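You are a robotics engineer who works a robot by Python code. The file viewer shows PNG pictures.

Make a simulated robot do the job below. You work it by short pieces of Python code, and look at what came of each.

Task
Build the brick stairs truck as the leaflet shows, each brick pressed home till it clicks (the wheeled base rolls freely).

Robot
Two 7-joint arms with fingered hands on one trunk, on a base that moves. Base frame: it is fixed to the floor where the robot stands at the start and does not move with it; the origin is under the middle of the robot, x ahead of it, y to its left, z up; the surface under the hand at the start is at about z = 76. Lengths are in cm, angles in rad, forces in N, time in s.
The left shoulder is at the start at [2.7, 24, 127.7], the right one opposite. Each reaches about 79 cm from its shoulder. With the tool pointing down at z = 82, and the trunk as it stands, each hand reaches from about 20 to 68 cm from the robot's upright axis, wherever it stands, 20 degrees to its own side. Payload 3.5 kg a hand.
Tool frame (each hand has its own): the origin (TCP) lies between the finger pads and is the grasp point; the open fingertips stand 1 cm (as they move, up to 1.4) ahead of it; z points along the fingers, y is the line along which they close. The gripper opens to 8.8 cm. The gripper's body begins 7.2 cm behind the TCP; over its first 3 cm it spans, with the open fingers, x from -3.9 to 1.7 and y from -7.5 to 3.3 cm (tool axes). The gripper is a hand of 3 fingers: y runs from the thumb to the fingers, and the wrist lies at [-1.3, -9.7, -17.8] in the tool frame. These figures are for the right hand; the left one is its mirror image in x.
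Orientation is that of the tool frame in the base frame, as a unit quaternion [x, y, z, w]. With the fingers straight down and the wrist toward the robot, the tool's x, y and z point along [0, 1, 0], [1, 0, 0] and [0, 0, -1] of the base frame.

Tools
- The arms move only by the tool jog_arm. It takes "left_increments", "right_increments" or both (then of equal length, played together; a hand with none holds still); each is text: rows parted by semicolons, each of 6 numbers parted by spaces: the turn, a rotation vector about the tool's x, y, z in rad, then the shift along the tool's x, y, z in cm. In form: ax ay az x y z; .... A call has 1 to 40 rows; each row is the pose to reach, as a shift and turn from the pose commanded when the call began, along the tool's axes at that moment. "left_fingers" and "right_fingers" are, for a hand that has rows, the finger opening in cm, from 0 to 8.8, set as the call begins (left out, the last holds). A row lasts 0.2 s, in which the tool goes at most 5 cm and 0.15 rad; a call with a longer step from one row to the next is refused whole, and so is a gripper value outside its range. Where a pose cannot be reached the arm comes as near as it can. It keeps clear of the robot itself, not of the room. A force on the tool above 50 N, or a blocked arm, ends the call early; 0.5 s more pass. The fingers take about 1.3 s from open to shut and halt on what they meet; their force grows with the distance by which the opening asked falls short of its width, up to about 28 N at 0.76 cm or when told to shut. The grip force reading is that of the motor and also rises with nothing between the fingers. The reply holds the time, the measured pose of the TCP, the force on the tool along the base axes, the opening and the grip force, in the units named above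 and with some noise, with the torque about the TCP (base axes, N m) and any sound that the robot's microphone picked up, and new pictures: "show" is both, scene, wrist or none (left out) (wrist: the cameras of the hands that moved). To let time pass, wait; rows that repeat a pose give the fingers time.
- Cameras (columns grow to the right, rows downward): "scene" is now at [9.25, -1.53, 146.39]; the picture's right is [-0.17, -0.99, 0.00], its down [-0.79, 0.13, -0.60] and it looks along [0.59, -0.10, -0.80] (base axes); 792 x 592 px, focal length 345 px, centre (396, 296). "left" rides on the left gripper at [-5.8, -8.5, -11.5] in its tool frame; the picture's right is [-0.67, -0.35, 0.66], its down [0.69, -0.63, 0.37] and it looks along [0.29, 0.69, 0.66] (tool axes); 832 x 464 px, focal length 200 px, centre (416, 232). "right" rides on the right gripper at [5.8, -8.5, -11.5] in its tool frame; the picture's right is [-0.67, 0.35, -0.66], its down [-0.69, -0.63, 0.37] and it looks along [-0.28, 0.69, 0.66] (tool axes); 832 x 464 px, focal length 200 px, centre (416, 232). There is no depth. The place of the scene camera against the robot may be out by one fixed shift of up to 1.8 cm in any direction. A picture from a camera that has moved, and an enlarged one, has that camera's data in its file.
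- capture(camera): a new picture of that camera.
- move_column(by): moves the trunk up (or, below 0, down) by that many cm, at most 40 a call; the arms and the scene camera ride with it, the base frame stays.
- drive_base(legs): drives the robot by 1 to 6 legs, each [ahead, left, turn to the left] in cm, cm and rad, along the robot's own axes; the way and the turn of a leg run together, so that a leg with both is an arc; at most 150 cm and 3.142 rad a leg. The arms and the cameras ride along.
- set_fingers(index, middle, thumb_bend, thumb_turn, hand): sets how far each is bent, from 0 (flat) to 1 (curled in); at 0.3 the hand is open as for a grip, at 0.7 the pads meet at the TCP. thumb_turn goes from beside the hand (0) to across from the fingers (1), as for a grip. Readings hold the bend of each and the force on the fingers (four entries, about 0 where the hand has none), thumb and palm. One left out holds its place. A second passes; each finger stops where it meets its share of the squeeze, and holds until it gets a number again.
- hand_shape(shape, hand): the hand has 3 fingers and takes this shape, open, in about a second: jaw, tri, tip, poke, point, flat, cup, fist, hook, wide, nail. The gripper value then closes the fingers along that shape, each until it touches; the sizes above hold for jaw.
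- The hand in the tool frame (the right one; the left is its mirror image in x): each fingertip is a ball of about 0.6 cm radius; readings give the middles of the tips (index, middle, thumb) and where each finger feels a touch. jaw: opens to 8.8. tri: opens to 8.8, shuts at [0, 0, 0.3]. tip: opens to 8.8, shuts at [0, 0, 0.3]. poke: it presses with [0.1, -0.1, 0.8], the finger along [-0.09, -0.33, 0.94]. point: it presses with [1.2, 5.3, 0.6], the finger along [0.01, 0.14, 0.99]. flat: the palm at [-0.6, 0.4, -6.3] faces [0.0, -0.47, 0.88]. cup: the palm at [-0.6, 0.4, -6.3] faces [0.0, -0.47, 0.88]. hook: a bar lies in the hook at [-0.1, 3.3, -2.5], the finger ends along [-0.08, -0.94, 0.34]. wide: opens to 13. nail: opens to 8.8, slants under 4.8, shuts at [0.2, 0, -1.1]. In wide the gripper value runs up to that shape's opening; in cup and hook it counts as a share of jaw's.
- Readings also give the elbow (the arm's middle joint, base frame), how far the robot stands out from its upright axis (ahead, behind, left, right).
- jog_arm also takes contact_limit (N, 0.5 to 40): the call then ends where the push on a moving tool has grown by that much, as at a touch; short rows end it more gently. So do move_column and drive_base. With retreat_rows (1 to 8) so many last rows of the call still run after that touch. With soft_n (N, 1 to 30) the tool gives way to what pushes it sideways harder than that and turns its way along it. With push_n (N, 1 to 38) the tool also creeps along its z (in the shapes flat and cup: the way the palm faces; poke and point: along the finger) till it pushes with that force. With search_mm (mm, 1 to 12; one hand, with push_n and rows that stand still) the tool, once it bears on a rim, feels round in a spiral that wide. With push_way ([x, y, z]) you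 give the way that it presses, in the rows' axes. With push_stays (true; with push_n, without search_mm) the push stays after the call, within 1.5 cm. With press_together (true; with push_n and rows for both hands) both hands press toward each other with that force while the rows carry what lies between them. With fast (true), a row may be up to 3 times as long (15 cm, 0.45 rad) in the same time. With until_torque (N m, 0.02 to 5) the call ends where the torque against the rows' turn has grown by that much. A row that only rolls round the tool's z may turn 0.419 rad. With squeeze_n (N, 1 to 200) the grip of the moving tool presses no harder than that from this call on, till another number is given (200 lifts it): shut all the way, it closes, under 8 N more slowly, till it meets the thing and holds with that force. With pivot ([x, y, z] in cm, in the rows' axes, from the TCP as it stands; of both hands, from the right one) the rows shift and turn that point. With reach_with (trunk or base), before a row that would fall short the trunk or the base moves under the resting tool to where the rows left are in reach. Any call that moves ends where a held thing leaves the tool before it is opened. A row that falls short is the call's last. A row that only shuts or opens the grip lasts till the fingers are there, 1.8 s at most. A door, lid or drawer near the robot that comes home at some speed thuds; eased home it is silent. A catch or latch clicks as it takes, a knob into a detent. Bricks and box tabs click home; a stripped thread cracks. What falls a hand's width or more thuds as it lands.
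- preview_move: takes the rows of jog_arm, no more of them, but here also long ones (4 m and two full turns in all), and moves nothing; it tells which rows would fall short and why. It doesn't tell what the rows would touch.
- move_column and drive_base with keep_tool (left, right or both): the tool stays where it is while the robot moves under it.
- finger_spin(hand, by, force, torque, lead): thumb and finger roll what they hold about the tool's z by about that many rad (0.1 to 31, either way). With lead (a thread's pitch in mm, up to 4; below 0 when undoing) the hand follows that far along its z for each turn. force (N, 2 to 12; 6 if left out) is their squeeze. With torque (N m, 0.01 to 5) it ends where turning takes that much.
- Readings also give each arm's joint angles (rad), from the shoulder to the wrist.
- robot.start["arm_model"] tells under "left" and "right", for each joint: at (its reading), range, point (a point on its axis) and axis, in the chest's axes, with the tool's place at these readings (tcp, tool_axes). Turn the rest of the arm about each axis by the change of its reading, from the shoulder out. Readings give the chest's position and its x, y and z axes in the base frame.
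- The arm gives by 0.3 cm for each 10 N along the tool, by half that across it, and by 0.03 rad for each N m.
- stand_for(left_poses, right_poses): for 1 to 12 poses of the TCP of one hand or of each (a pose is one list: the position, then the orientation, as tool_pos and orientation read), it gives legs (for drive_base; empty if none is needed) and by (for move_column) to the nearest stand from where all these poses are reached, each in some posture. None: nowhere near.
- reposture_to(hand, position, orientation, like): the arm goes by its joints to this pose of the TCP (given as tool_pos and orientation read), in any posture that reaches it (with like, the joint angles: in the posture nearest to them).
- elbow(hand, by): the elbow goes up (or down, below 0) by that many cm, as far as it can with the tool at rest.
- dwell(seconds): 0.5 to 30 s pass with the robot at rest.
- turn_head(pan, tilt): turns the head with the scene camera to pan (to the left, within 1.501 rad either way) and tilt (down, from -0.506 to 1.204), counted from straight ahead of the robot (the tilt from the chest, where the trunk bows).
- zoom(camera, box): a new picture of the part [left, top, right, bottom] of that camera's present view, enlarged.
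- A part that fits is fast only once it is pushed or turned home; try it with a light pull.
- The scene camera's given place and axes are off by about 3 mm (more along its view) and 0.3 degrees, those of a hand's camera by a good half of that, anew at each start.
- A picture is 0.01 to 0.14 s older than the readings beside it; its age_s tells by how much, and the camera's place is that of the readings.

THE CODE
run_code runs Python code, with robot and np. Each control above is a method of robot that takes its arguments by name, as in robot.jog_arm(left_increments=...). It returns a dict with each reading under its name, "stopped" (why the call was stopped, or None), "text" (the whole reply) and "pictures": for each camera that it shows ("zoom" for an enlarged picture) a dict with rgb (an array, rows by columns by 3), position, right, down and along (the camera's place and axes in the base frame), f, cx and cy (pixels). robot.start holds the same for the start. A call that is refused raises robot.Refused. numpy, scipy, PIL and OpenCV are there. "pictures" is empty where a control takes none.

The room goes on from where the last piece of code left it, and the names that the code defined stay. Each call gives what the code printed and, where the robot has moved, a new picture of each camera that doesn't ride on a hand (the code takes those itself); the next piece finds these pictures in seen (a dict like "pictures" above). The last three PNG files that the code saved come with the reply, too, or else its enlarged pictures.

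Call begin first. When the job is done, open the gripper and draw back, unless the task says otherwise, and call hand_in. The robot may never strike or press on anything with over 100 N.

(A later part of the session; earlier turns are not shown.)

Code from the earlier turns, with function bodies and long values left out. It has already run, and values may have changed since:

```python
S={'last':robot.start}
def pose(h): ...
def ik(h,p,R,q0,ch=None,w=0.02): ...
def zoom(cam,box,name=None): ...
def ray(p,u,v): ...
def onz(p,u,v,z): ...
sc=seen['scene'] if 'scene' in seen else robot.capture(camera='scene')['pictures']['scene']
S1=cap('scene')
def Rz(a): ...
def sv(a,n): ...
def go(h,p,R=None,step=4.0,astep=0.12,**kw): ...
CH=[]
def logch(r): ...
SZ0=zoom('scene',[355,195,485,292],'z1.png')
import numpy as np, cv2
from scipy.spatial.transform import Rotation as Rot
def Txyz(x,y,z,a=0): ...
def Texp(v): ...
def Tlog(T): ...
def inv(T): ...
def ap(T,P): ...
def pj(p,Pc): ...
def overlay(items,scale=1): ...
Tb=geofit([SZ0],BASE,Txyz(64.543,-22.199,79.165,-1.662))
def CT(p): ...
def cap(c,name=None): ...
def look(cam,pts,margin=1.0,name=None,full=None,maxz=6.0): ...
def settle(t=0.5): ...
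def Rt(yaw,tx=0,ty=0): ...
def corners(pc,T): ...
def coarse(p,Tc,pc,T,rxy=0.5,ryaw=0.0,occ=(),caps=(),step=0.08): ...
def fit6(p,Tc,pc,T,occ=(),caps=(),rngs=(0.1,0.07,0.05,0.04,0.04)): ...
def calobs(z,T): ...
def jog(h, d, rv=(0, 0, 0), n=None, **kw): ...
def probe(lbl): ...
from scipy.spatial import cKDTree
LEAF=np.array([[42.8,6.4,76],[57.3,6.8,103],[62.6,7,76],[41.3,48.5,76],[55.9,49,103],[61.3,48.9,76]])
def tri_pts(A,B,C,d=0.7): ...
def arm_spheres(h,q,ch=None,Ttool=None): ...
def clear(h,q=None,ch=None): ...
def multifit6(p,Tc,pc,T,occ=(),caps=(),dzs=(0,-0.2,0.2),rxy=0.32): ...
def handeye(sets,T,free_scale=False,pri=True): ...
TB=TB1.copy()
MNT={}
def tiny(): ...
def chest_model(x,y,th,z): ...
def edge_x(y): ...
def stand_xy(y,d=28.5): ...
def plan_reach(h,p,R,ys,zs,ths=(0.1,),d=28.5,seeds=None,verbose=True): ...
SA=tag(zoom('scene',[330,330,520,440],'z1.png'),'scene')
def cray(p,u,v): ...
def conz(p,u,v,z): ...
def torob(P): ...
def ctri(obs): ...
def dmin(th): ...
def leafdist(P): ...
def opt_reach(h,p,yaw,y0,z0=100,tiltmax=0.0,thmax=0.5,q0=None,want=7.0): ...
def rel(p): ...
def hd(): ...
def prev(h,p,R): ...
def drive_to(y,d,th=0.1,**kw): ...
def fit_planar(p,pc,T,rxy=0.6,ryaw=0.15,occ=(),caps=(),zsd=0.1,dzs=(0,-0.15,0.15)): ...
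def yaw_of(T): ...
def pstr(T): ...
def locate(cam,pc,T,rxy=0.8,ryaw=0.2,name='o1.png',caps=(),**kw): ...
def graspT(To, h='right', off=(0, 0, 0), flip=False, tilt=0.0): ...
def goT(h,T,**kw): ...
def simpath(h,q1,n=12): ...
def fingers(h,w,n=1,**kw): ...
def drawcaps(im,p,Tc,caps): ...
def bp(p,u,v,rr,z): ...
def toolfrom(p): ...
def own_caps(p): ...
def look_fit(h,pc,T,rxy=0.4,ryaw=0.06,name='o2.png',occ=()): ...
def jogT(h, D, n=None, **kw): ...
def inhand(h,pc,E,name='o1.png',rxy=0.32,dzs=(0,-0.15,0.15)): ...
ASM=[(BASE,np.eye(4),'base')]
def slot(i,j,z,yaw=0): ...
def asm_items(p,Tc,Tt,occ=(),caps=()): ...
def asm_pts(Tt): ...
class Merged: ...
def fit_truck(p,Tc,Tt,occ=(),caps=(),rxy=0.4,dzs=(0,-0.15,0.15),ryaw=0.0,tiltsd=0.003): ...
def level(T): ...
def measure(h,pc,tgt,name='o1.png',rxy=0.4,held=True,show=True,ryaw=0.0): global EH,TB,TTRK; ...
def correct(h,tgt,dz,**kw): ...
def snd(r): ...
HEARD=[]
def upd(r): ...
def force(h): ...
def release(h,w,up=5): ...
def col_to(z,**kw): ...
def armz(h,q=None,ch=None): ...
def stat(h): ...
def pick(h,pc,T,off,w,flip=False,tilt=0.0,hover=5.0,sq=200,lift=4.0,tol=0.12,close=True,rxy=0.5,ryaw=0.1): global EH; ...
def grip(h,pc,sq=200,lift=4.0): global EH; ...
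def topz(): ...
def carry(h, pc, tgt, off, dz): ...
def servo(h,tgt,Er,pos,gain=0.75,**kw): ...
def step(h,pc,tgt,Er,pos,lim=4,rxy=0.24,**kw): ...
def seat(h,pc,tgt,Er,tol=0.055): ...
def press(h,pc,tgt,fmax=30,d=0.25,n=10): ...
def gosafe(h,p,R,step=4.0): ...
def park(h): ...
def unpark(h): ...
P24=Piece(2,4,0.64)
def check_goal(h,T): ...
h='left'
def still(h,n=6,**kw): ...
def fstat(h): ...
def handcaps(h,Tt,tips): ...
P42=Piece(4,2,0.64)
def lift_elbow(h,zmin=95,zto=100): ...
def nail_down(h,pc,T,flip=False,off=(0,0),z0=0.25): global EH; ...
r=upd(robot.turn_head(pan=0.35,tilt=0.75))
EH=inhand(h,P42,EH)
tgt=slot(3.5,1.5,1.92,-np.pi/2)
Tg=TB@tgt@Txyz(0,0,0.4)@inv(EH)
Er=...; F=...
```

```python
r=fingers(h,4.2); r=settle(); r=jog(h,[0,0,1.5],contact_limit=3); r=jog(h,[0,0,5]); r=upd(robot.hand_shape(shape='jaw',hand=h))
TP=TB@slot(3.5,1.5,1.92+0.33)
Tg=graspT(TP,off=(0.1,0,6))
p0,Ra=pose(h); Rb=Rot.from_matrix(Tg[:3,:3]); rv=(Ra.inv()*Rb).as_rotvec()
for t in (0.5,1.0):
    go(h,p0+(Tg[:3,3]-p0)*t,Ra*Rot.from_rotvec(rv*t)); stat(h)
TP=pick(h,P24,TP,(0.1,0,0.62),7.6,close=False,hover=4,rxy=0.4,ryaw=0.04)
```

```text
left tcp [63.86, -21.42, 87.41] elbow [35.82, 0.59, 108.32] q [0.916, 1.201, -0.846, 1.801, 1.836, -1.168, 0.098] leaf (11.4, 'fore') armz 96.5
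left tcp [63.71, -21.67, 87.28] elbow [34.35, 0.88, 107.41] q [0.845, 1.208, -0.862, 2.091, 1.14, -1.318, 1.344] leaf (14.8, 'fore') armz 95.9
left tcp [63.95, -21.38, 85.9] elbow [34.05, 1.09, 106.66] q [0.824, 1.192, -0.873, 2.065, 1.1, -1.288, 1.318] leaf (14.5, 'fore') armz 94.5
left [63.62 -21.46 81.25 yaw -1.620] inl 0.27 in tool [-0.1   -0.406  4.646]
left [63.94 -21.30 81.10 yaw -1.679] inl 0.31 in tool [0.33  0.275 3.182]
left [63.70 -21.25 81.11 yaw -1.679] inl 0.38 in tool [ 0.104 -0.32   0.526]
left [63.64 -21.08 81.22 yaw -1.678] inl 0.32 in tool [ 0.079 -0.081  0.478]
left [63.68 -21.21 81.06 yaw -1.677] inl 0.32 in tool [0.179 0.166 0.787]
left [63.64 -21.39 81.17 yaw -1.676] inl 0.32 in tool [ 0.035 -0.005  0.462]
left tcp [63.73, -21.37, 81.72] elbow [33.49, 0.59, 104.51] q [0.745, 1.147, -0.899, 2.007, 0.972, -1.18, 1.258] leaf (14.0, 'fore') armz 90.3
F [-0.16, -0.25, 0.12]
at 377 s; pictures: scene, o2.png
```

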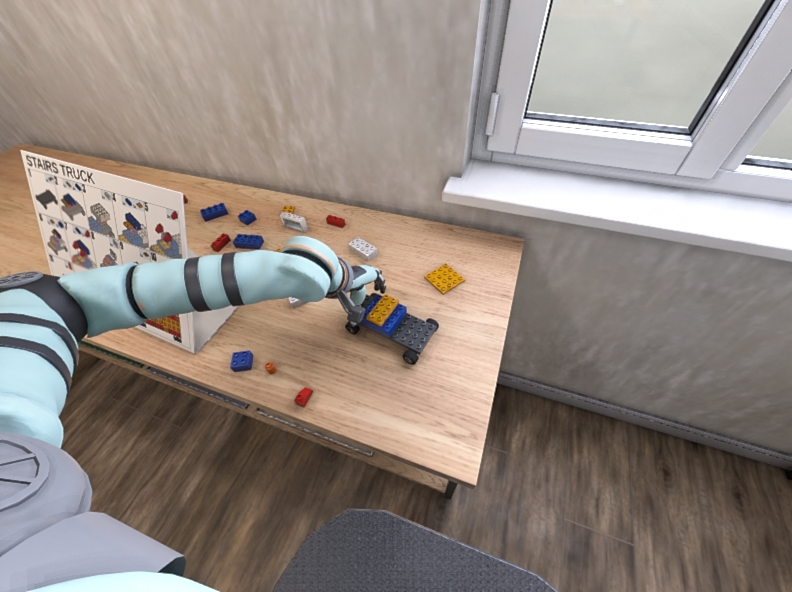

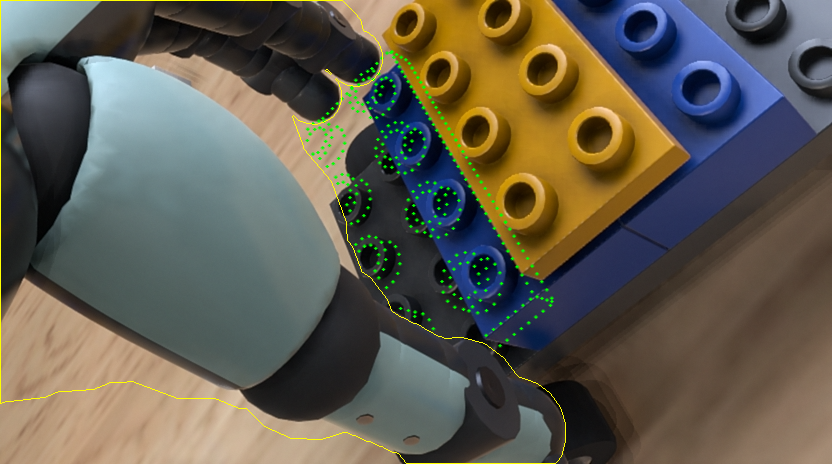

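```python
class Lost(Exception): pass
_lf=look_fit
def look_fit(h,pc,T,rxy=0.4,ryaw=0.06,name='o2.png',occ=(),minl=0.6):
    p=look(h,corners(pc,T),rxy+0.6); caps=own_caps(p); T2,info=fit_planar(p,pc,T,rxy,ryaw,occ=occ,caps=caps)
    if name: sv(drawcaps(overlay([(p,CT(p),pc,T2,occ,caps)]),p,CT(p),caps),name)
    E=inv(toolfrom(p))@T2; print(h,pstr(T2),'inl %.2f'%info['inl'],'in tool',E[:3,3])
    if info['inl']<minl: raise Lost('piece fit poor')
    return T2,E,p
def find_truck(cam,occ_l=(),rx=6.0,name='o1.png',ry=0.6,ryaw=0.04):
    global TB
    pts=np.r_[asm_pts(TB@Txyz(rx,0,0)),asm_pts(TB@Txyz(-rx,0,0))]; p=look(cam,pts,0.5); Tc=CT(p); caps=own_caps(p) if cam!='scene' else []; c=[]
    for dx in np.arange(-rx,rx+0.01,1.0):
        T=TB@Txyz(dx,0,0); m=Merged(p,Tc,T,[(q,T@t) for q,t in occ_l],caps)
        if len(m.P)<100: continue
        T1,s=coarse(p,Tc,m,T,ry,ryaw,step=0.12); c.append((s,T1))
    c.sort(key=lambda t:-t[0]); print([round(float(s),2) for s,_ in c[:4]]); T=c[0][1]
    p=look(cam,asm_pts(T),0.6); caps=own_caps(p) if cam!='scene' else []; occ=[(q,T@t) for q,t in occ_l]
    T2,it=fit_truck(p,CT(p),T,occ,caps,0.24); TB=level(T2); print('truck',pstr(TB),'inl %.2f'%it['inl'])
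    if name: sv(overlay(asm_items(p,CT(p),T2,occ,caps)),name)
def measure(h,pc,tgt,name='o1.png',rxy=0.4,held=True,show=True,ryaw=0.0,occ_l=()):
    global TB,EH,TTRK
    full=cap(h); pt=look(h,asm_pts(TB),0.3,full=full); Tt=toolfrom(pt); caps=own_caps(pt); occ=[(q,TB@t) for q,t in occ_l]; ih={'inl':1}; E2=EH
    if held:
        ph=look(h,corners(pc,Tt@EH),0.8,full=full); c0=handcaps(h,np.eye(4),ph['tips'][h]); oc=[(q,inv(Tt)@TB@t) for q,t,_ in ASM]
        E2,ih=multifit6(ph,MNT[h],pc,EH,occ=oc,caps=c0,dzs=(0,-0.1,0.1),rxy=0.16); occ=occ+[(pc,Tt@E2)]
    T2,it=fit_truck(pt,CT(pt),TB,occ,caps,rxy,ryaw=ryaw)
    if it['inl']<0.5: T2,it=fit_truck(pt,CT(pt),TB,occ,caps,0.72,ryaw=0.03)
    if name:
        items=asm_items(pt,CT(pt),T2,occ,caps)+([(pt,CT(pt),pc,Tt@E2,[],caps)] if held else [])
        sv(overlay(items),name)
    if it['inl']<0.5 or ih['inl']<0.55: raise Lost('fits %.2f %.2f'%(ih['inl'],it['inl']))
    TB=level(T2); TTRK=inv(Tt)@T2; EH=E2
    if held:
        Er=inv(TTRK@tgt)@EH
        if show: print('err',Tlog(Er),'inl %.2f/%.2f'%(ih['inl'],it['inl']),'truck',pstr(TB),'hand',EH[:3,3])
        return Er
    if show: print('truck',pstr(TB),'inl %.2f'%it['inl'],Tlog(inv(TB)@T2)[3:])
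r=jog(h,[0,0,5]); settle()
find_truck(h,occ_l=[(P24,slot(3.5,1.5,2.25))])
TP=TB@slot(3.5,1.5,1.92+0.33)
TP=pick(h,P24,TP,(0.1,0,0.62),7.6,close=False,hover=4,rxy=0.4,ryaw=0.04)
```

```text
[0.49, 0.32, 0.32, 0.25]
truck [63.41 -26.17 78.43 yaw -1.680] inl 0.76
left tcp [63.46, -24.66, 85.93] elbow [35.53, 0.11, 105.61] q [0.846, 1.127, -0.892, 2.101, 1.084, -1.361, 1.374] leaf (14.9, 'fore') armz 94.6
left [63.63 -24.46 81.38 yaw -1.679] inl 0.94 in tool [0.185 0.142 4.582]
left [63.68 -24.53 81.49 yaw -1.677] inl 0.94 in tool [ 0.318 -0.071  2.698]
left [63.66 -24.53 81.53 yaw -1.677] inl 0.94 in tool [0.134 0.161 0.514]
left [63.55 -24.61 81.37 yaw -1.677] inl 0.95 in tool [ 0.075 -0.117  0.667]
left tcp [63.71, -24.57, 82.01] elbow [35.35, -0.74, 103.71] q [0.798, 1.075, -0.937, 2.03, 0.965, -1.286, 1.358] leaf (14.3, 'fore') armz 90.7
F [0.15, -0.17, 0.03]
at 383 s; pictures: scene, o1.png, o2.png
```

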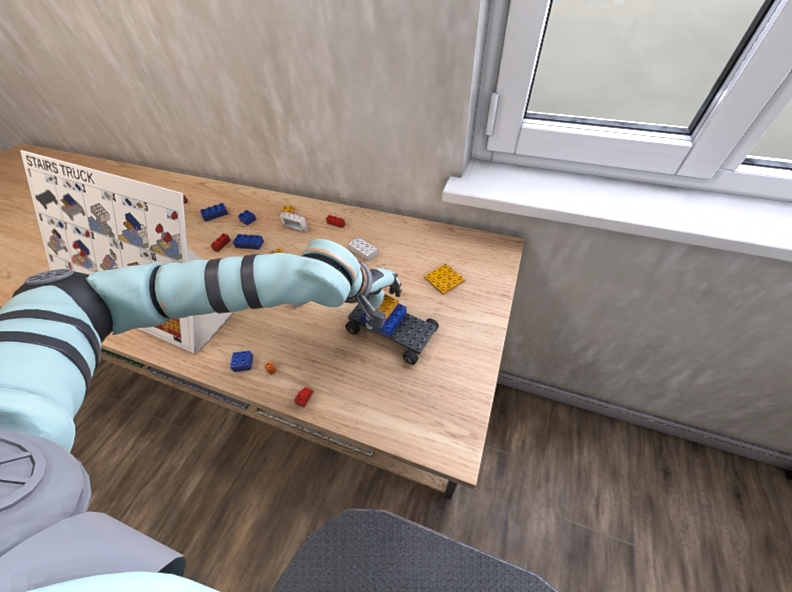

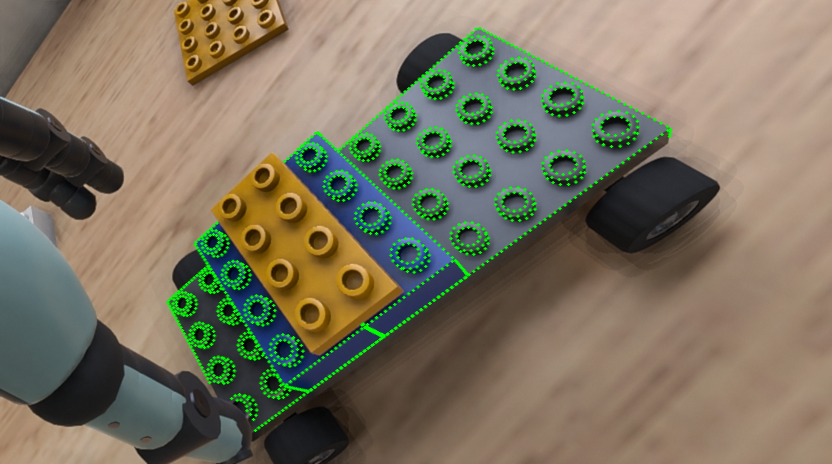

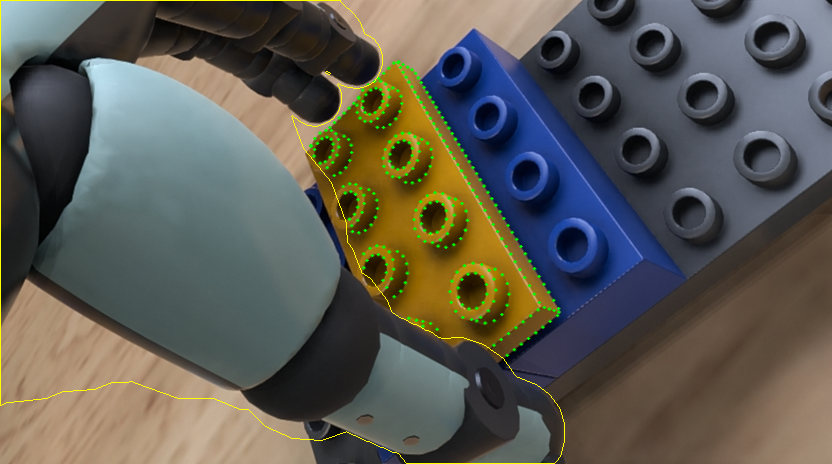

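```python
grip(h,P24,sq=16,lift=3)
tgt=slot(0.5,1.5,0)
Er=carry(h,P24,tgt,(-0.4,0),3.2)
Er,F=step(h,P24,tgt,Er,(-0.4,0,2.8))
Er,F=step(h,P24,tgt,Er,(-0.3,0,1.0))
Er,F=seat(h,P24,tgt,Er); fstat(h); stat(h)
```

```text
grip 5.86 [10.1, 5.6, 0.0, 0.0, 15.1, 0.0] [[-0.5, 3.5, 0.32], [0.82, 3.5, 0.25], [-0.04, -3.51, 0.35]] [0.57, -0.51, 0.1]
[9.9, 5.5, 0.1, 0.0, 15.4, 0.0]
in hand [-0.005 -0.014  0.002] [ 0.04  -0.043  0.64 ] inl 0.91 [0.023 0.041 0.05  0.007 0.008 0.003]
left tcp [64.15, -19.51, 84.64] elbow [33.67, 1.46, 106.79] q [0.791, 1.223, -0.878, 2.021, 1.075, -1.175, 1.204] leaf (13.9, 'fore') armz 93.3
err [-0.294  0.078  4.851  0.005 -0.002 -0.011] inl 0.94/0.76 truck [63.42 -26.08 78.62 yaw -1.676] hand [ 0.039 -0.044  0.638]
F [ 0.27  0.1  -0.01] err [-0.268 -0.028  2.883  0.001 -0.005 -0.003] inl 0.95/0.74 truck [63.31 -25.98 78.63 yaw -1.674] hand [ 0.028 -0.058  0.62 ]
F [-0.47  0.09  0.11] err [-0.272  0.14   0.976  0.001 -0.011  0.007] inl 0.96/0.74 truck [63.24 -26.20 78.50 yaw -1.674] hand [ 0.058 -0.046  0.625]
F [ 0.39 -0.36  0.08] err [ 0.007  0.005  0.505  0.003 -0.014 -0.006] inl 0.92/0.75 truck [63.48 -26.10 78.64 yaw -1.675] hand [ 0.    -0.061  0.606]
F [0.93 0.41 3.29] err [ 0.008 -0.018  0.371 -0.002 -0.002  0.001] inl 0.94/0.75 truck [63.41 -26.17 78.50 yaw -1.675] hand [-0.002 -0.055  0.533]
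[64.03, -19.79, 80.14] w 5.81 F [1.26, -0.48, 3.34] ff [9.9, 6.0, 0.1, 0.1, 14.8, 0.0] tips [[-0.52, 3.5, 0.29], [0.82, 3.5, 0.25], [-0.11, -3.55, 0.35]] touch [[-0.52, 3.15, 0.31], [0.93, 3.18, 0.33], [-0.09, -3.28, 0.18]]
left tcp [64.03, -19.79, 80.14] elbow [33.68, 0.22, 103.67] q [0.733, 1.134, -0.913, 1.95, 0.939, -1.152, 1.213] leaf (13.5, 'fore') armz 88.8
at 395 s; pictures: scene, o1.png
```

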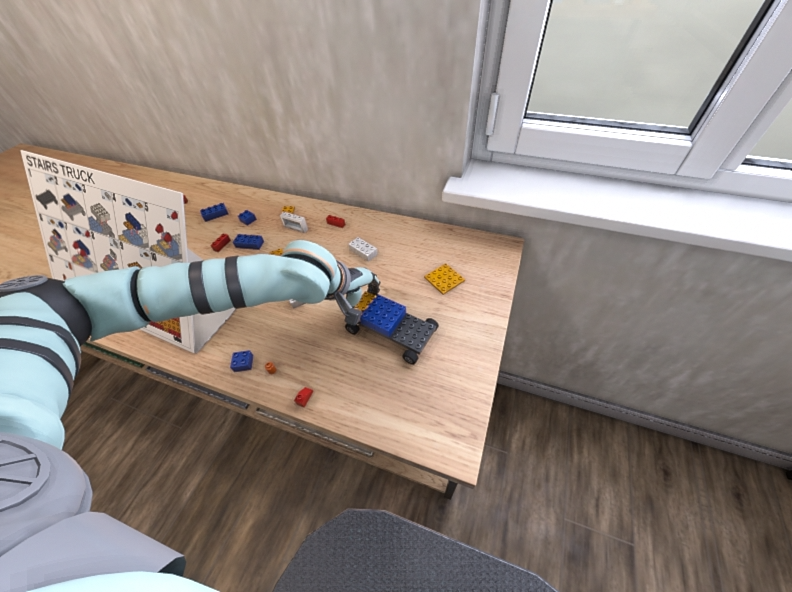

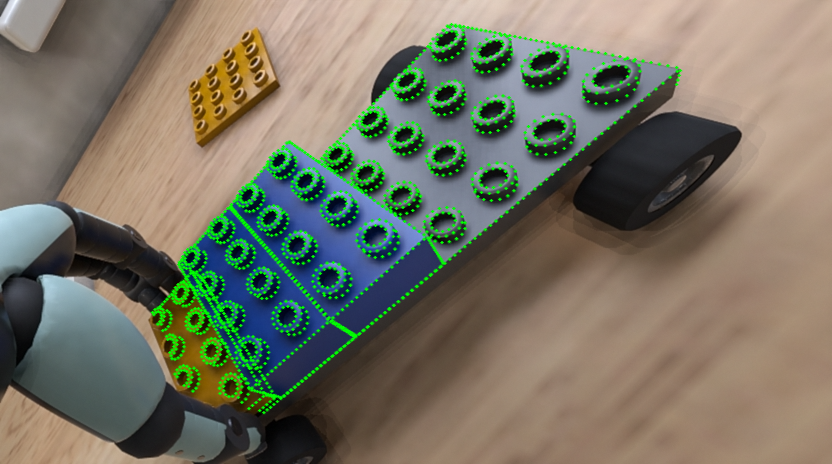

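```python
for uv in ((152,383),(594,458)):
    o,d=ray(SZ0,*uv); o=ap(inv(Tb),o); d=Tb[:3,:3].T@d
    print([np.round(o+d*(z-o[2])/d[2],2).tolist() for z in (-1.2,-1.1,-1.0)])
print([np.linalg.norm(onz(SZ0,107,365,78)-onz(SZ0,203,375,78)),np.linalg.norm(onz(SZ0,547,435,78)-onz(SZ0,646,445,78))])
r=fingers(h,7.4); r=settle(); r=jog(h,[0,0,1.5],contact_limit=3); r=jog(h,[0,0,4]); settle()
measure(h,None,None,held=False,occ_l=[(P24,tgt@Txyz(0,0,0.33))],name=None)
r=upd(robot.hand_shape(shape='poke',hand=h)); print(r[h+'_fingertips'],r[h+'_bend']); settle()
cap(h,'l.png');
```

```text
[[-6.5, -4.53, -1.2], [-6.48, -4.59, -1.1], [-6.46, -4.65, -1.0]]
[[6.52, -4.56, -1.2], [6.51, -4.62, -1.1], [6.5, -4.69, -1.0]]
[np.float64(2.8473360564974732), np.float64(2.8518056957149738)]
truck [63.41 -26.05 78.49 yaw -1.675] inl 0.77 [-0.001 -0.002 -0.   ]
[[-0.14, 0.54, 0.38], [0.76, -0.15, -3.48], [-0.84, 0.2, -3.3]] [0.68, 0.89, 1.0, 0.94]
at 401 s; pictures: scene, l.png
```

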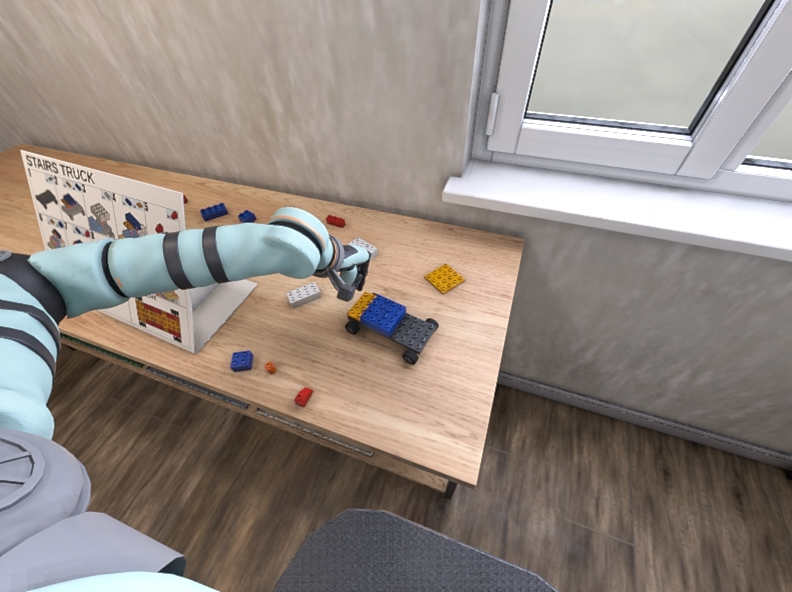

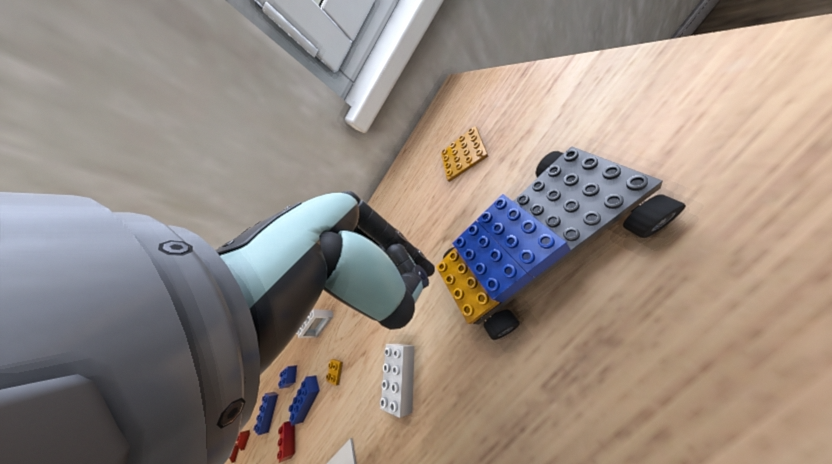

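```python
hc1=handcaps
def handcaps(h,Tt,tips):
    tips=np.array(tips); m=np.array([1 if h=='right' else -1,1,1])
    if tips[2][2]>-2.4: return hc1(h,Tt,tips)
    t=tips[0]*m; out=[(t,t+[0.3,1.0,-2.5],0.8),(t+[0.3,1,-2.5],np.array([0.8,2.6,-6]),1.0),(np.array([0.6,-2.2,-3.0]),np.array([0.5,-2.8,-4.2]),1.3),(np.array([0.6,-2,-2.6]),np.array([0.6,0,-3]),1.0),(np.array([0.4,-2.6,-5.5]),np.array([0.8,-2.6,-7.2]),1.8),(np.array([-0.8,1.5,-2.2]),np.array([-0.8,0,-3.4]),0.9)]
    return [(ap(Tt,a*m),ap(Tt,b*m),r) for a,b,r in out]
def pokeT(h,Tp,dz,tilt=0.0):
    # tool pose that puts the index ball's centre dz+0.6 over the origin of Tp
    tip=np.array(S['last'][h+'_fingertips'][0]); T=graspT(Tp,off=(0,0,0.6+dz))@Texp(np.array([0,0,0,tilt,0,0])); return T@Txyz(*(-tip))
def poke_at(h,Tl,occ_l=(),tilt=0.0,hover=1.0):
    goT(h,pokeT(h,TB@Tl,hover+2.5,tilt)); settle()
    for dz in (hover+0.6,hover,hover,hover):
        measure(h,None,None,held=False,occ_l=occ_l,name=None,show=False); D=pokeT(h,TTRK@Tl,dz,tilt); print('poke off',D[:3,3])
        if dz==hover and np.abs(D[:2,3]).max()<0.08 and abs(D[2,3])<0.2: break
        r=jogT(h,D,contact_limit=3); settle()
        if r['stopped']: print(r['stopped']); break
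def poke_press(h,pc,tgt,Tl,fmax=28,d=0.25,z0=0.33,n=12):
    n0=len(HEARD); r=jog(h,[0,0,-1.6],n=4,contact_limit=2.5); Tp=tgt@Txyz(0,0,z0)
    for k in range(n):
        F=force(h); rr=S['last']
        try: measure(h,None,None,held=False,occ_l=[(pc,Tp)],name=None,show=False,rxy=0.24)
        except Lost as e: print('lost',e); break
        p=look(h,corners(pc,TB@Tp),0.8); caps=handcaps(h,np.eye(4),p['tips'][h]); oc=[(q,TTRK@t) for q,t,_ in ASM]
        E,info=multifit6(p,MNT[h],pc,TTRK@Tp,oc,caps,dzs=(0,-0.15),rxy=0.08); e=Tlog(inv(TTRK@tgt)@E)
        if info['inl']>0.6: Tp=inv(TTRK)@E
        sv(drawcaps(overlay([(p,MNT[h],pc,E,oc,caps)]),p,MNT[h],caps),'o1.png')
        print('F',F,'piece',e,'inl %.2f'%info['inl'],'tip',ap(inv(TTRK@Tl),np.array(rr[h+'_fingertips'][0])),'truck',pstr(TB),'tilt',Tlog(inv(TB)@toolfrom(p)@TTRK)[3:5])
        if any('click' in s for _,s in HEARD[n0:]): print('CLICKED'); return True
        if F[2]>fmax or np.hypot(F[0],F[1])>9 or (info['inl']>0.6 and np.abs(e[3:5]).max()>0.2): break
        r=jog(h,[0,0,-d])
    return False
Tl=tgt@Txyz(0,0,0.64+0.33)
poke_at(h,Tl,[(P24,tgt@Txyz(0,0,0.33))])
ok=poke_press(h,P24,tgt,Tl)
```

```text
poke off [-0.142  0.063  1.808]
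poke off [0.029 0.05  0.537]
poke off [ 0.073 -0.038 -0.023]
F [ 0.08 -0.3   0.27] piece [ 0.001  0.006  0.317  0.001  0.013 -0.003] inl 0.92 tip [0.097 0.136 0.77 ] truck [63.38 -26.13 78.50 yaw -1.675] tilt [ 0.    -0.001]
F [ 0.84 -0.32  2.96] piece [ 0.003  0.002  0.327  0.002  0.012 -0.002] inl 0.90 tip [0.138 0.111 0.683] truck [63.38 -26.09 78.51 yaw -1.675] tilt [ 0.    -0.001]
F [-0.22 -0.22  6.9 ] piece [-0.002  0.002  0.326  0.001  0.013 -0.002] inl 0.91 tip [ 0.156 -0.034  0.612] truck [63.46 -26.11 78.42 yaw -1.674] tilt [-0.001  0.001]
F [ 1.05 -0.22 13.72] piece [ 0.001 -0.001  0.299  0.     0.027 -0.004] inl 0.88 tip [ 0.12  -0.013  0.681] truck [63.40 -26.10 78.51 yaw -1.675] tilt [-0. -0.]
F [-0.6   0.03 16.82] piece [-0.015  0.001  0.217 -0.005  0.103 -0.   ] inl 0.90 tip [ 0.182 -0.007  0.456] truck [63.35 -26.05 78.40 yaw -1.675] tilt [-0.001 -0.   ]
F [-0.75  0.45 20.83] piece [-0.015  0.005  0.183 -0.     0.101 -0.002] inl 0.93 tip [0.176 0.14  0.485] truck [63.37 -26.06 78.57 yaw -1.675] tilt [-0.001 -0.   ]
   >> 414.1 heard: click
F [-0.82  0.03 22.36] piece [ 0.002  0.006  0.006  0.005 -0.004 -0.003] inl 0.90 tip [0.048 0.088 0.395] truck [63.38 -26.11 78.53 yaw -1.676] tilt [ 0.    -0.001]
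CLICKED
at 415 s; pictures: scene, o1.png
```

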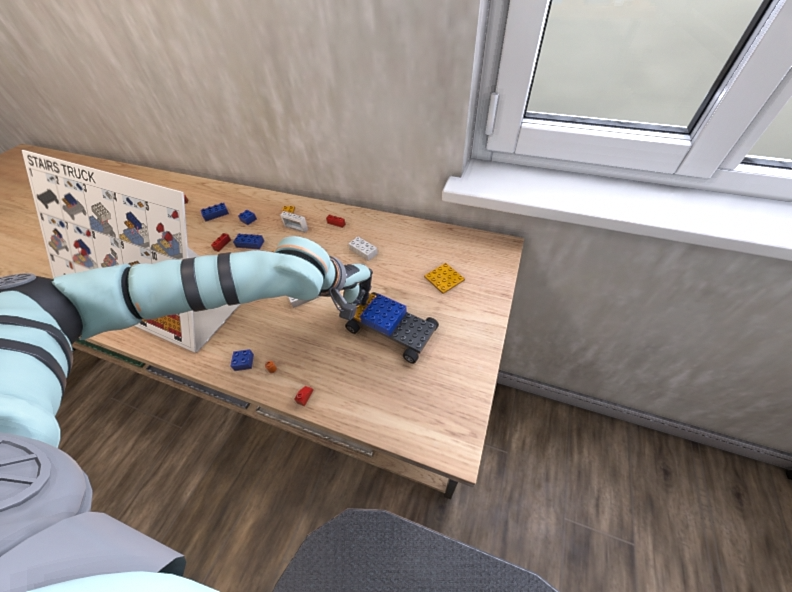

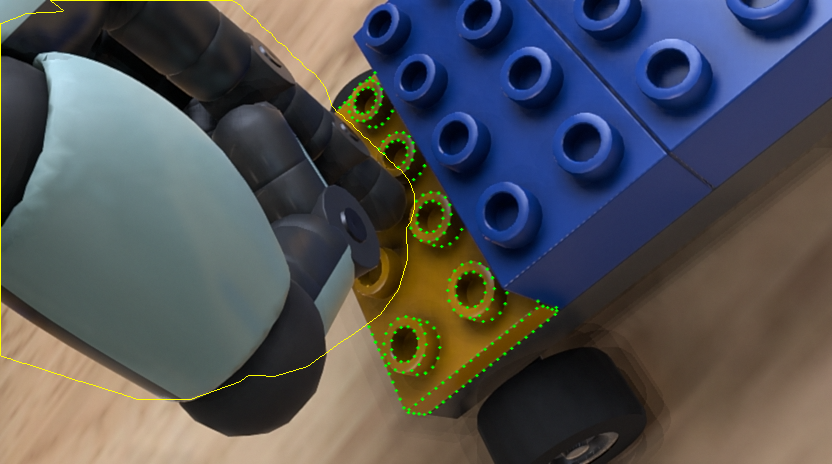

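```python
r=jog(h,[0,0,1.2],n=3); r=jog(h,[0,0,6]); ASM.append((P24,tgt,'y24')); settle(); measure(h,None,None,held=False)
r=upd(robot.hand_shape(shape='jaw',hand=h))
r=go(h,[62,-22,92],Rt(-0.3)); r=drive_to(-49.5,56); 
r=gosafe(h,rel([56,30,98]),Rt(hd()-0.9)); stat(h)
r=drive_to(38,62); r=col_to(97,keep_tool='left'); stat(h); stat('right')
print(prev('right',rel([14,-46,72]),Rt(hd()+0.9)))
```

```text
truck [63.44 -26.05 78.54 yaw -1.680] inl 0.77 [ 0.001 -0.001  0.   ]
at [-12.52, -49.72, 0.093] edge 56.7 None
left tcp [40.4, -14.39, 98.1] elbow [7.05, 1.45, 112.52] q [1.052, 1.288, -0.721, 1.559, 2.138, -1.311, -0.11] leaf (21.7, 'hand') armz 106.7
at [-25.91, 36.52, 0.09] edge 61.7 None
chest [-16.02, 37.3, 94.42] None L [26.93, 71.26, 98.2] R [-13.45, -8.48, 48.47] [60.9, 25.5, 56.5, 49.9] (26.3, 'fing') (51.1, 'upper')
left tcp [26.93, 71.26, 98.2] elbow [-1.78, 88.68, 100.82] q [1.66, 1.614, -0.576, 1.679, 2.573, -1.791, 0.311] leaf (26.3, 'fing') armz 200.0
right tcp [-13.45, -8.48, 48.47] elbow [-37.97, -0.8, 90.03] q [-1.0, 0.518, 0.178, 1.998, 0.316, -0.038, 0.559] leaf (51.1, 'upper') armz 200.0
every row is in reach
at 431 s; pictures: scene, o1.png
```

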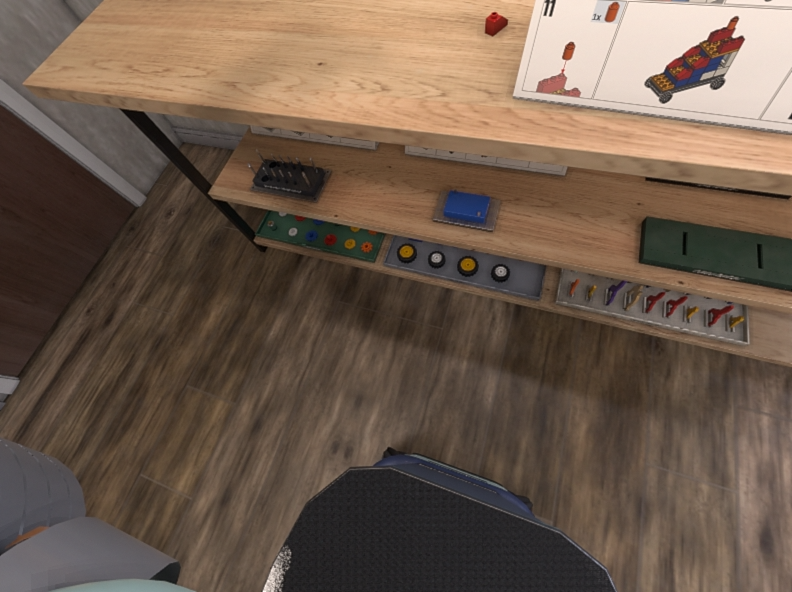

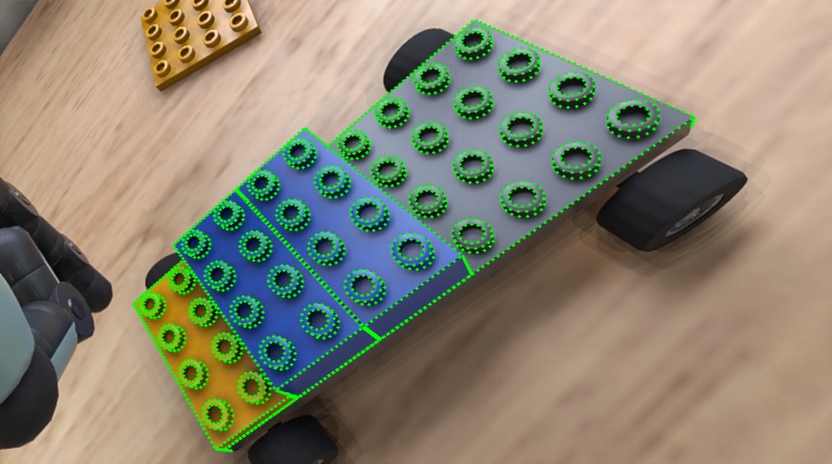

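```python
logch(S['last']); CHa=np.array(CH); cp=np.polyfit(CHa[:,0],CHa[:,2],3)
r=upd(robot.turn_head(pan=0.3,tilt=0.35))
r=gosafe('right',rel([24,-50,64]),Rt(hd()+1.2)); settle(); stat('right')
RA=cap('right'); im=RA['rgb'].astype(np.uint8).copy()
for x,c in ((15,(0,255,0)),(20,(255,255,0)),(25,(255,0,0))):
    for z in (72,76):
        P=np.array([rel([x,y,z]) for y in np.linspace(-20,10,16)]); Pc=ap(inv(CT(RA)),P)
        for (u,v),q in zip(pj(RA,Pc),Pc):
            if q[2]>1: cv2.circle(im,(int(u),int(v)),2,c,-1)
sv(im,'r.png'); print(torob(CT(RA)[:3,3]))
```

```text
chest [ 9.92 -0.06 94.42] pitch 0.435 [-4.8, 40.7] [60.9, 25.5, 56.5, 49.9] L [26.93, 71.26, 98.2] [-1.78, 88.68, 100.82] R [-13.45, -8.48, 48.47] [-37.97, -0.8, 90.03] None
right tcp [2.3, -11.39, 64.21] elbow [-22.49, -14.13, 98.67] q [-1.065, 1.222, 0.787, 1.899, -1.143, 1.216, 0.922] leaf (40.7, 'fing') armz 200.0
[ 15.667 -55.917  75.71 ]
at 436 s; pictures: scene, r.png
```

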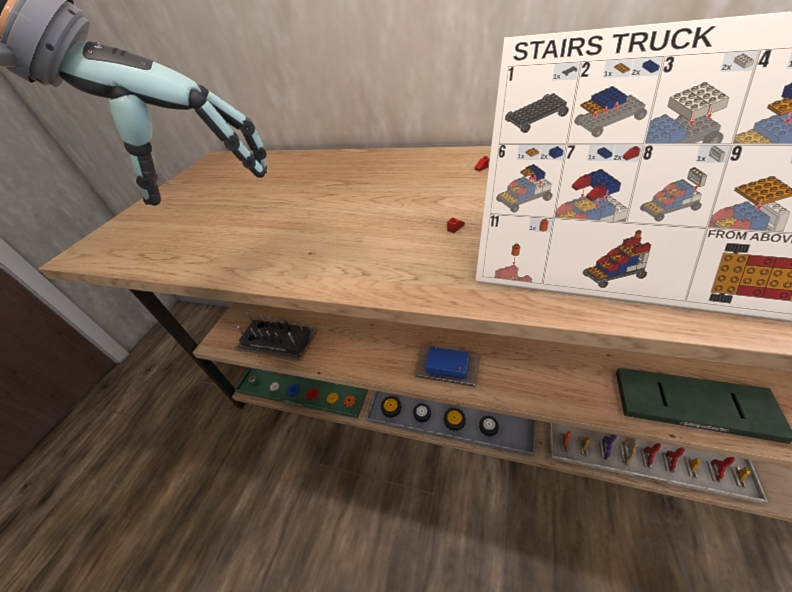

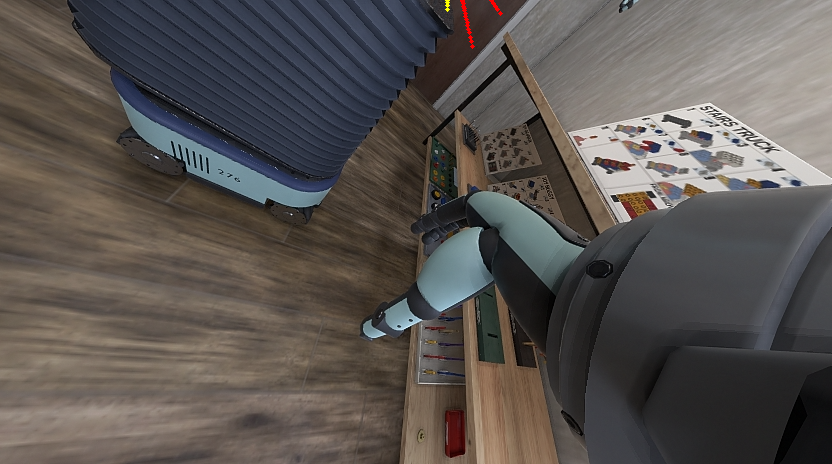

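```python
r=gosafe('right',rel([24,-50,66]),Rt(hd()+1.55,0.15)); settle(); stat('right')
RA=cap('right'); im=RA['rgb'].astype(np.uint8).copy()
for x,c in ((15,(0,255,0)),(20,(255,255,0)),(25,(255,0,0))):
    for z in (68,76):
        P=np.array([rel([x,y,z]) for y in np.linspace(-15,5,9)]); Pc=ap(inv(CT(RA)),P)
        for (u,v),q in zip(pj(RA,Pc),Pc):
            if q[2]>1: cv2.circle(im,(int(u),int(v)),2,c,-1)
sv(im,'r.png'); print(torob(CT(RA)[:3,3]))
```

```text
right tcp [2.36, -10.94, 65.82] elbow [-22.01, -14.34, 97.33] q [-0.984, 1.208, 0.89, 2.009, -1.518, 1.47, 0.85] leaf (39.5, 'hand') armz 200.0
[ 18.187 -56.261  78.344]
at 438 s; pictures: scene, r.png
```

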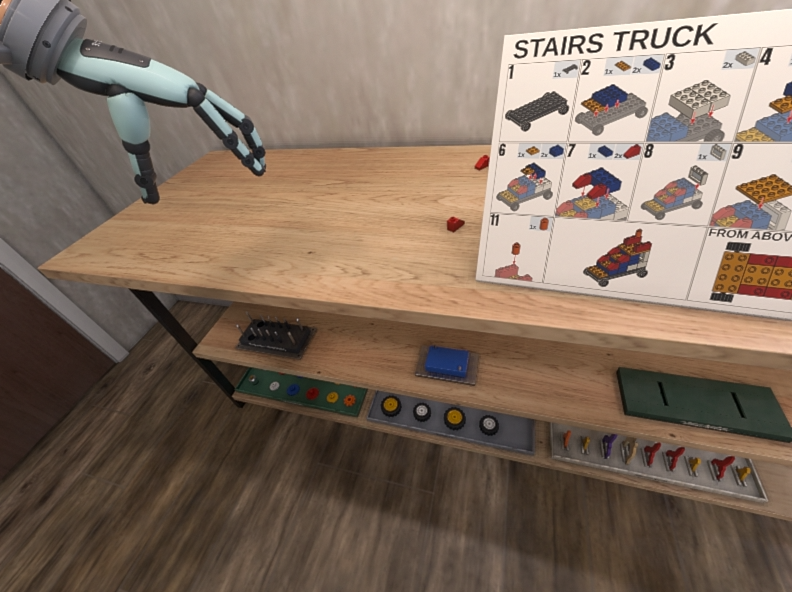

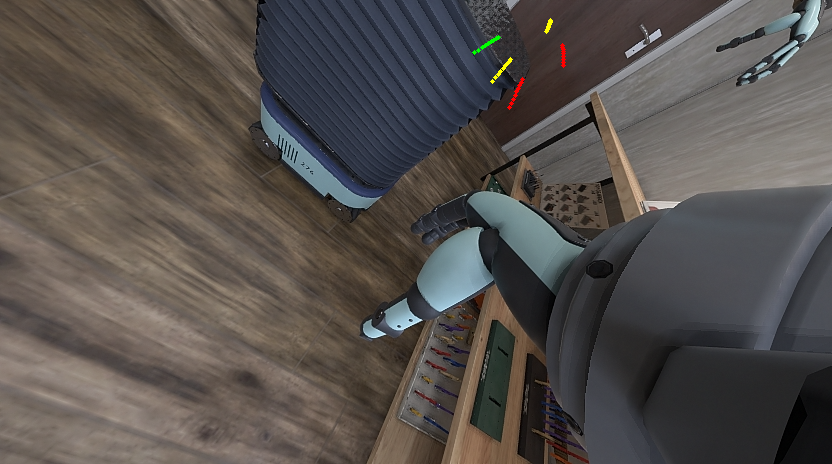

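```python
sh=np.array([-0.903,-0.545,-0.645])
for nm,p,uv,zp in (('sc',sc,(360,457),97.3),('S1',S1,(355,468),107.3)):
    print(nm,[np.round(onz(p,*uv,zp+d-sh[2])+sh,1).tolist() for d in (-2,0,2)])
o,d=cray(SA,300,480); x,y,th=13.73,-35.27,0.103
print('SA',[np.round(Rz(-th).apply(o+d*(86.7+k-o[2])/d[2]-[x,y,0]),1).tolist() for k in (-2,0,2)])
for uv in ((515,90),(527,70),(520,30),(500,100)):
    o,d=cray(RA,*uv); o=torob(o); d=Rz(-hd()).apply(d); print(uv,[np.round(o+d*(yy-o[1])/d[1],1).tolist() for yy in (-12,-5,5)])
zoom('right',[420,0,640,122],'z1.png');
```

```text
sc [[17.0, 9.4, 95.3], [16.7, 9.1, 97.3], [16.3, 8.8, 99.3]]
S1 [[15.7, 9.7, 105.3], [15.3, 9.4, 107.3], [15.0, 9.1, 109.3]]
SA [[19.0, -1.5, 84.7], [18.7, -1.5, 86.7], [18.5, -1.5, 88.7]]
(515, 90) [[23.7, -12.0, 69.3], [24.5, -5.0, 67.9], [25.8, 5.0, 65.8]]
(527, 70) [[22.4, -12.0, 71.9], [23.1, -5.0, 70.9], [24.1, 5.0, 69.5]]
(520, 30) [[17.4, -12.0, 73.4], [17.3, -5.0, 72.7], [17.1, 5.0, 71.5]]
(500, 100) [[23.3, -12.0, 66.7], [24.1, -5.0, 64.8], [25.3, 5.0, 62.2]]
at 438 s; pictures: z1.png
```

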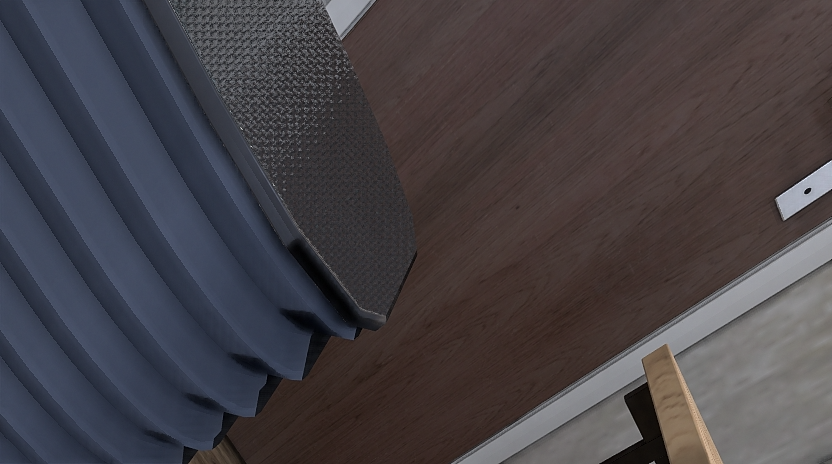

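```python
r=gosafe('right',rel([22,-50,62]),Rt(hd()+0.4)); r=gosafe('right',rel([8,-46,50]),Rt(hd()-0.3)); stat('right')
BR_,TR_,FR_,BL_,TL_,FL_=LEAF
BL_=np.array([42.3,49.1,76]); LEAF[3]=BL_
def lerp(A,B,y): return A+(B-A)*(y-A[1])/(B[1]-A[1])
parts=[(BR_,TR_,TL_),(BR_,TL_,BL_),(BR_,FR_,FL_),(BR_,FL_,BL_)]
for y in (15,40): parts.append((lerp(BR_,BL_,y),lerp(TR_,TL_,y),lerp(FR_,FL_,y)))
LP=np.concatenate([tri_pts(*t) for t in parts]); LT=cKDTree(LP)
def dmin(th): return 26.5
def fmtres(r): return {k:(float(v) if isinstance(v,np.floating) else v) for k,v in r.items()}
for nm,p,opts in [('B78',[78,34.5,77.5],[('left',-0.6,50,0),('left',-0.6,50,0.5),('left',-2.17,45,0.5)]),('S1',[78.5,54,77.8],[('left',-1.97,40,0),('left',-1.97,40,0.3)]),('S2',[78.5,48,77.8],[('left',-2.17,40,0),('left',-2.17,40,0.3)])]:
    for hh,yaw,y0,tm in opts: print(nm,fmtres(opt_reach(hh,np.array(p,float),yaw,y0,tiltmax=tm,thmax=0.6)))
tiny()
```

```text
right tcp [-13.63, -8.68, 50.08] elbow [-39.45, 10.88, 82.6] q [-0.85, 0.042, 0.593, 2.021, -1.859, 0.716, 1.97] leaf (51.0, 'upper') armz 200.0
B78 {'h': 'left', 'err': 0.01, 'clear': (6.7, 'fore'), 'yaw': -0.6, 'y': 46.3, 'th': -0.29, 'z': 97.4, 'tilt': -0.0, 'q': [1.78, 0.87, -1.3, 1.46, 1.45, -1.2, 1.14], 'el': [60.0, 67.0, 97.0]}
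B78 {'h': 'left', 'err': 0.0, 'clear': (7.0, 'fore'), 'yaw': -0.6, 'y': 41.2, 'th': -0.12, 'z': 100.1, 'tilt': -0.18, 'q': [1.5, 0.59, -0.88, 1.24, 1.43, -1.25, 0.8], 'el': [54.0, 66.0, 92.0]}
B78 {'h': 'left', 'err': 0.0, 'clear': (7.0, 'upper'), 'yaw': -2.17, 'y': 42.2, 'th': -0.19, 'z': 100.1, 'tilt': 0.32, 'q': [1.65, 0.59, -1.04, 0.81, 2.39, -1.47, -1.24], 'el': [57.0, 62.0, 95.0]}
S1 {'h': 'left', 'err': 0.0, 'clear': (9.4, 'upper'), 'yaw': -1.97, 'y': 35.9, 'th': -0.12, 'z': 97.8, 'tilt': 0.0, 'q': [1.53, 0.81, -0.58, 0.74, 2.5, -2.27, -0.78], 'el': [55.0, 67.0, 92.0]}
S1 {'h': 'left', 'err': 0.0, 'clear': (11.3, 'upper'), 'yaw': -1.97, 'y': 36.5, 'th': -0.12, 'z': 102.6, 'tilt': 0.17, 'q': [1.35, 0.73, -0.45, 0.75, 2.23, -2.02, -1.08], 'el': [52.0, 67.0, 94.0]}
S2 {'h': 'left', 'err': 0.0, 'clear': (7.0, 'upper'), 'yaw': -2.17, 'y': 38.7, 'th': -0.2, 'z': 97.8, 'tilt': 0.0, 'q': [1.55, 0.72, -0.51, 0.72, 2.49, -2.39, -0.74], 'el': [58.0, 63.0, 92.0]}
S2 {'h': 'left', 'err': 0.02, 'clear': (7.0, 'upper'), 'yaw': -2.17, 'y': 34.7, 'th': -0.11, 'z': 99.5, 'tilt': 0.16, 'q': [1.51, 0.7, -0.57, 0.74, 2.4, -2.17, -1.05], 'el': [55.0, 63.0, 93.0]}
at 443 s; pictures: scene, none.png
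```

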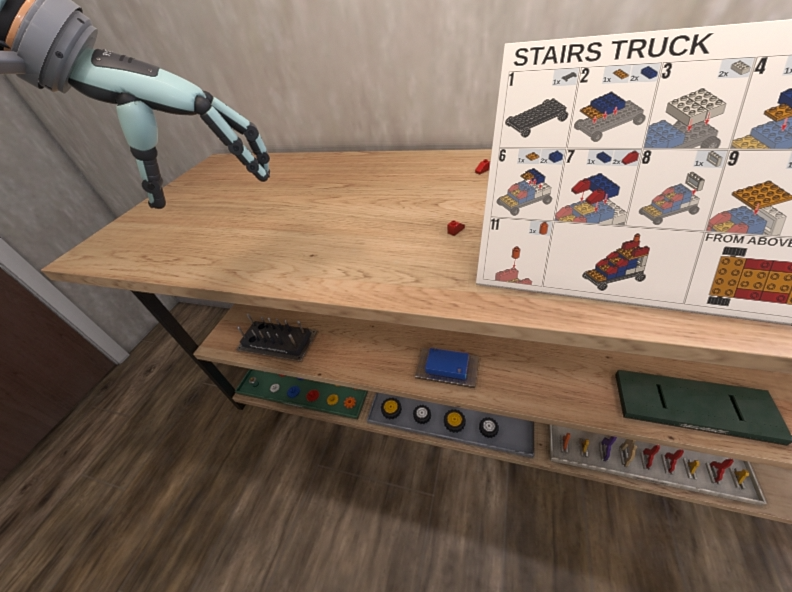

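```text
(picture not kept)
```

```python
def turn_to(th):
    d=th-hd()
    if abs(d)>0.015: return upd(robot.drive_base(legs=[[0,0,float(d)]]))
def hand_for_stand(h,y,d,th,p,R):
    # put the hand so that it will be at p,R once the robot stands at (y,d,th)
    x1,y1=stand_xy(y,d); pr=Rz(-th).apply(np.array(p,float)-[x1,y1,0]); return gosafe(h,rel(pr),Rz(hd()-th)*R)
def approach(y,d,th):
    r=drive_to(y,d+6,hd()); turn_to(th); r=drive_to(y,d,hd()); return r
def gsteps(h,p,R,n=3,minc=3.5,minz=81):
    p0,Ra=pose(h); rv=(Ra.inv()*R).as_rotvec(); p=np.array(p,float)
    for k in range(1,n+1):
        pk=p0+(p-p0)*k/n; Rk=Ra*Rot.from_rotvec(rv*k/n); q,e=ik(h,pk,Rk,np.array(S['last'][h+'_joint angles']))
        if e>0.15 or clear(h,q)[0]<minc or armz(h,q)<minz: stat(h); raise Lost('step unsafe: ik %.2f clear %s armz %s'%(e,clear(h,q),armz(h,q)))
        if gosafe(h,pk,Rk) is None: stat(h); raise Lost('not in reach')
    stat(h)
h='left'
r=upd(robot.hand_shape(shape='tip',hand=h)); print(r[h+'_fingertips'])
r=fingers(h,3.2,squeeze_n=200)
r=drive_to(42,58,0.1); turn_to(-0.25)
hand_for_stand(h,42,26.5,-0.25,[68,72,90],Rt(-1.3)); stat(h)
r=approach(42,26.5,-0.25); stat(h); stat('right')
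r=upd(robot.turn_head(pan=0.6,tilt=0.35))
```

```text
[[-0.06, 4.91, 0.24], [0.76, -0.2, -3.49], [-0.04, -5.01, 0.18]]
at [-22.47, 41.82, 0.091] edge 57.7 None
left tcp [37.04, 71.85, 90.11] elbow [7.9, 88.16, 103.51] q [1.861, 2.025, -1.302, 1.632, 2.882, -1.59, -0.541] leaf (19.3, 'fing') armz 98.7
at [2.63, 41.98, -0.254] edge 32.7 None
at [8.92, 41.82, -0.255] edge 26.5 None
left tcp [68.39, 71.59, 90.13] elbow [39.24, 87.91, 103.55] q [1.859, 2.025, -1.299, 1.634, 2.882, -1.59, -0.538] leaf (16.4, 'upper') armz 88.5
right tcp [5.04, -4.69, 50.2] elbow [-12.98, 22.3, 82.79] q [-0.85, 0.042, 0.592, 2.023, -1.862, 0.716, 1.976] leaf (27.4, 'upper') armz 200.0
at 455 s; pictures: scene
```

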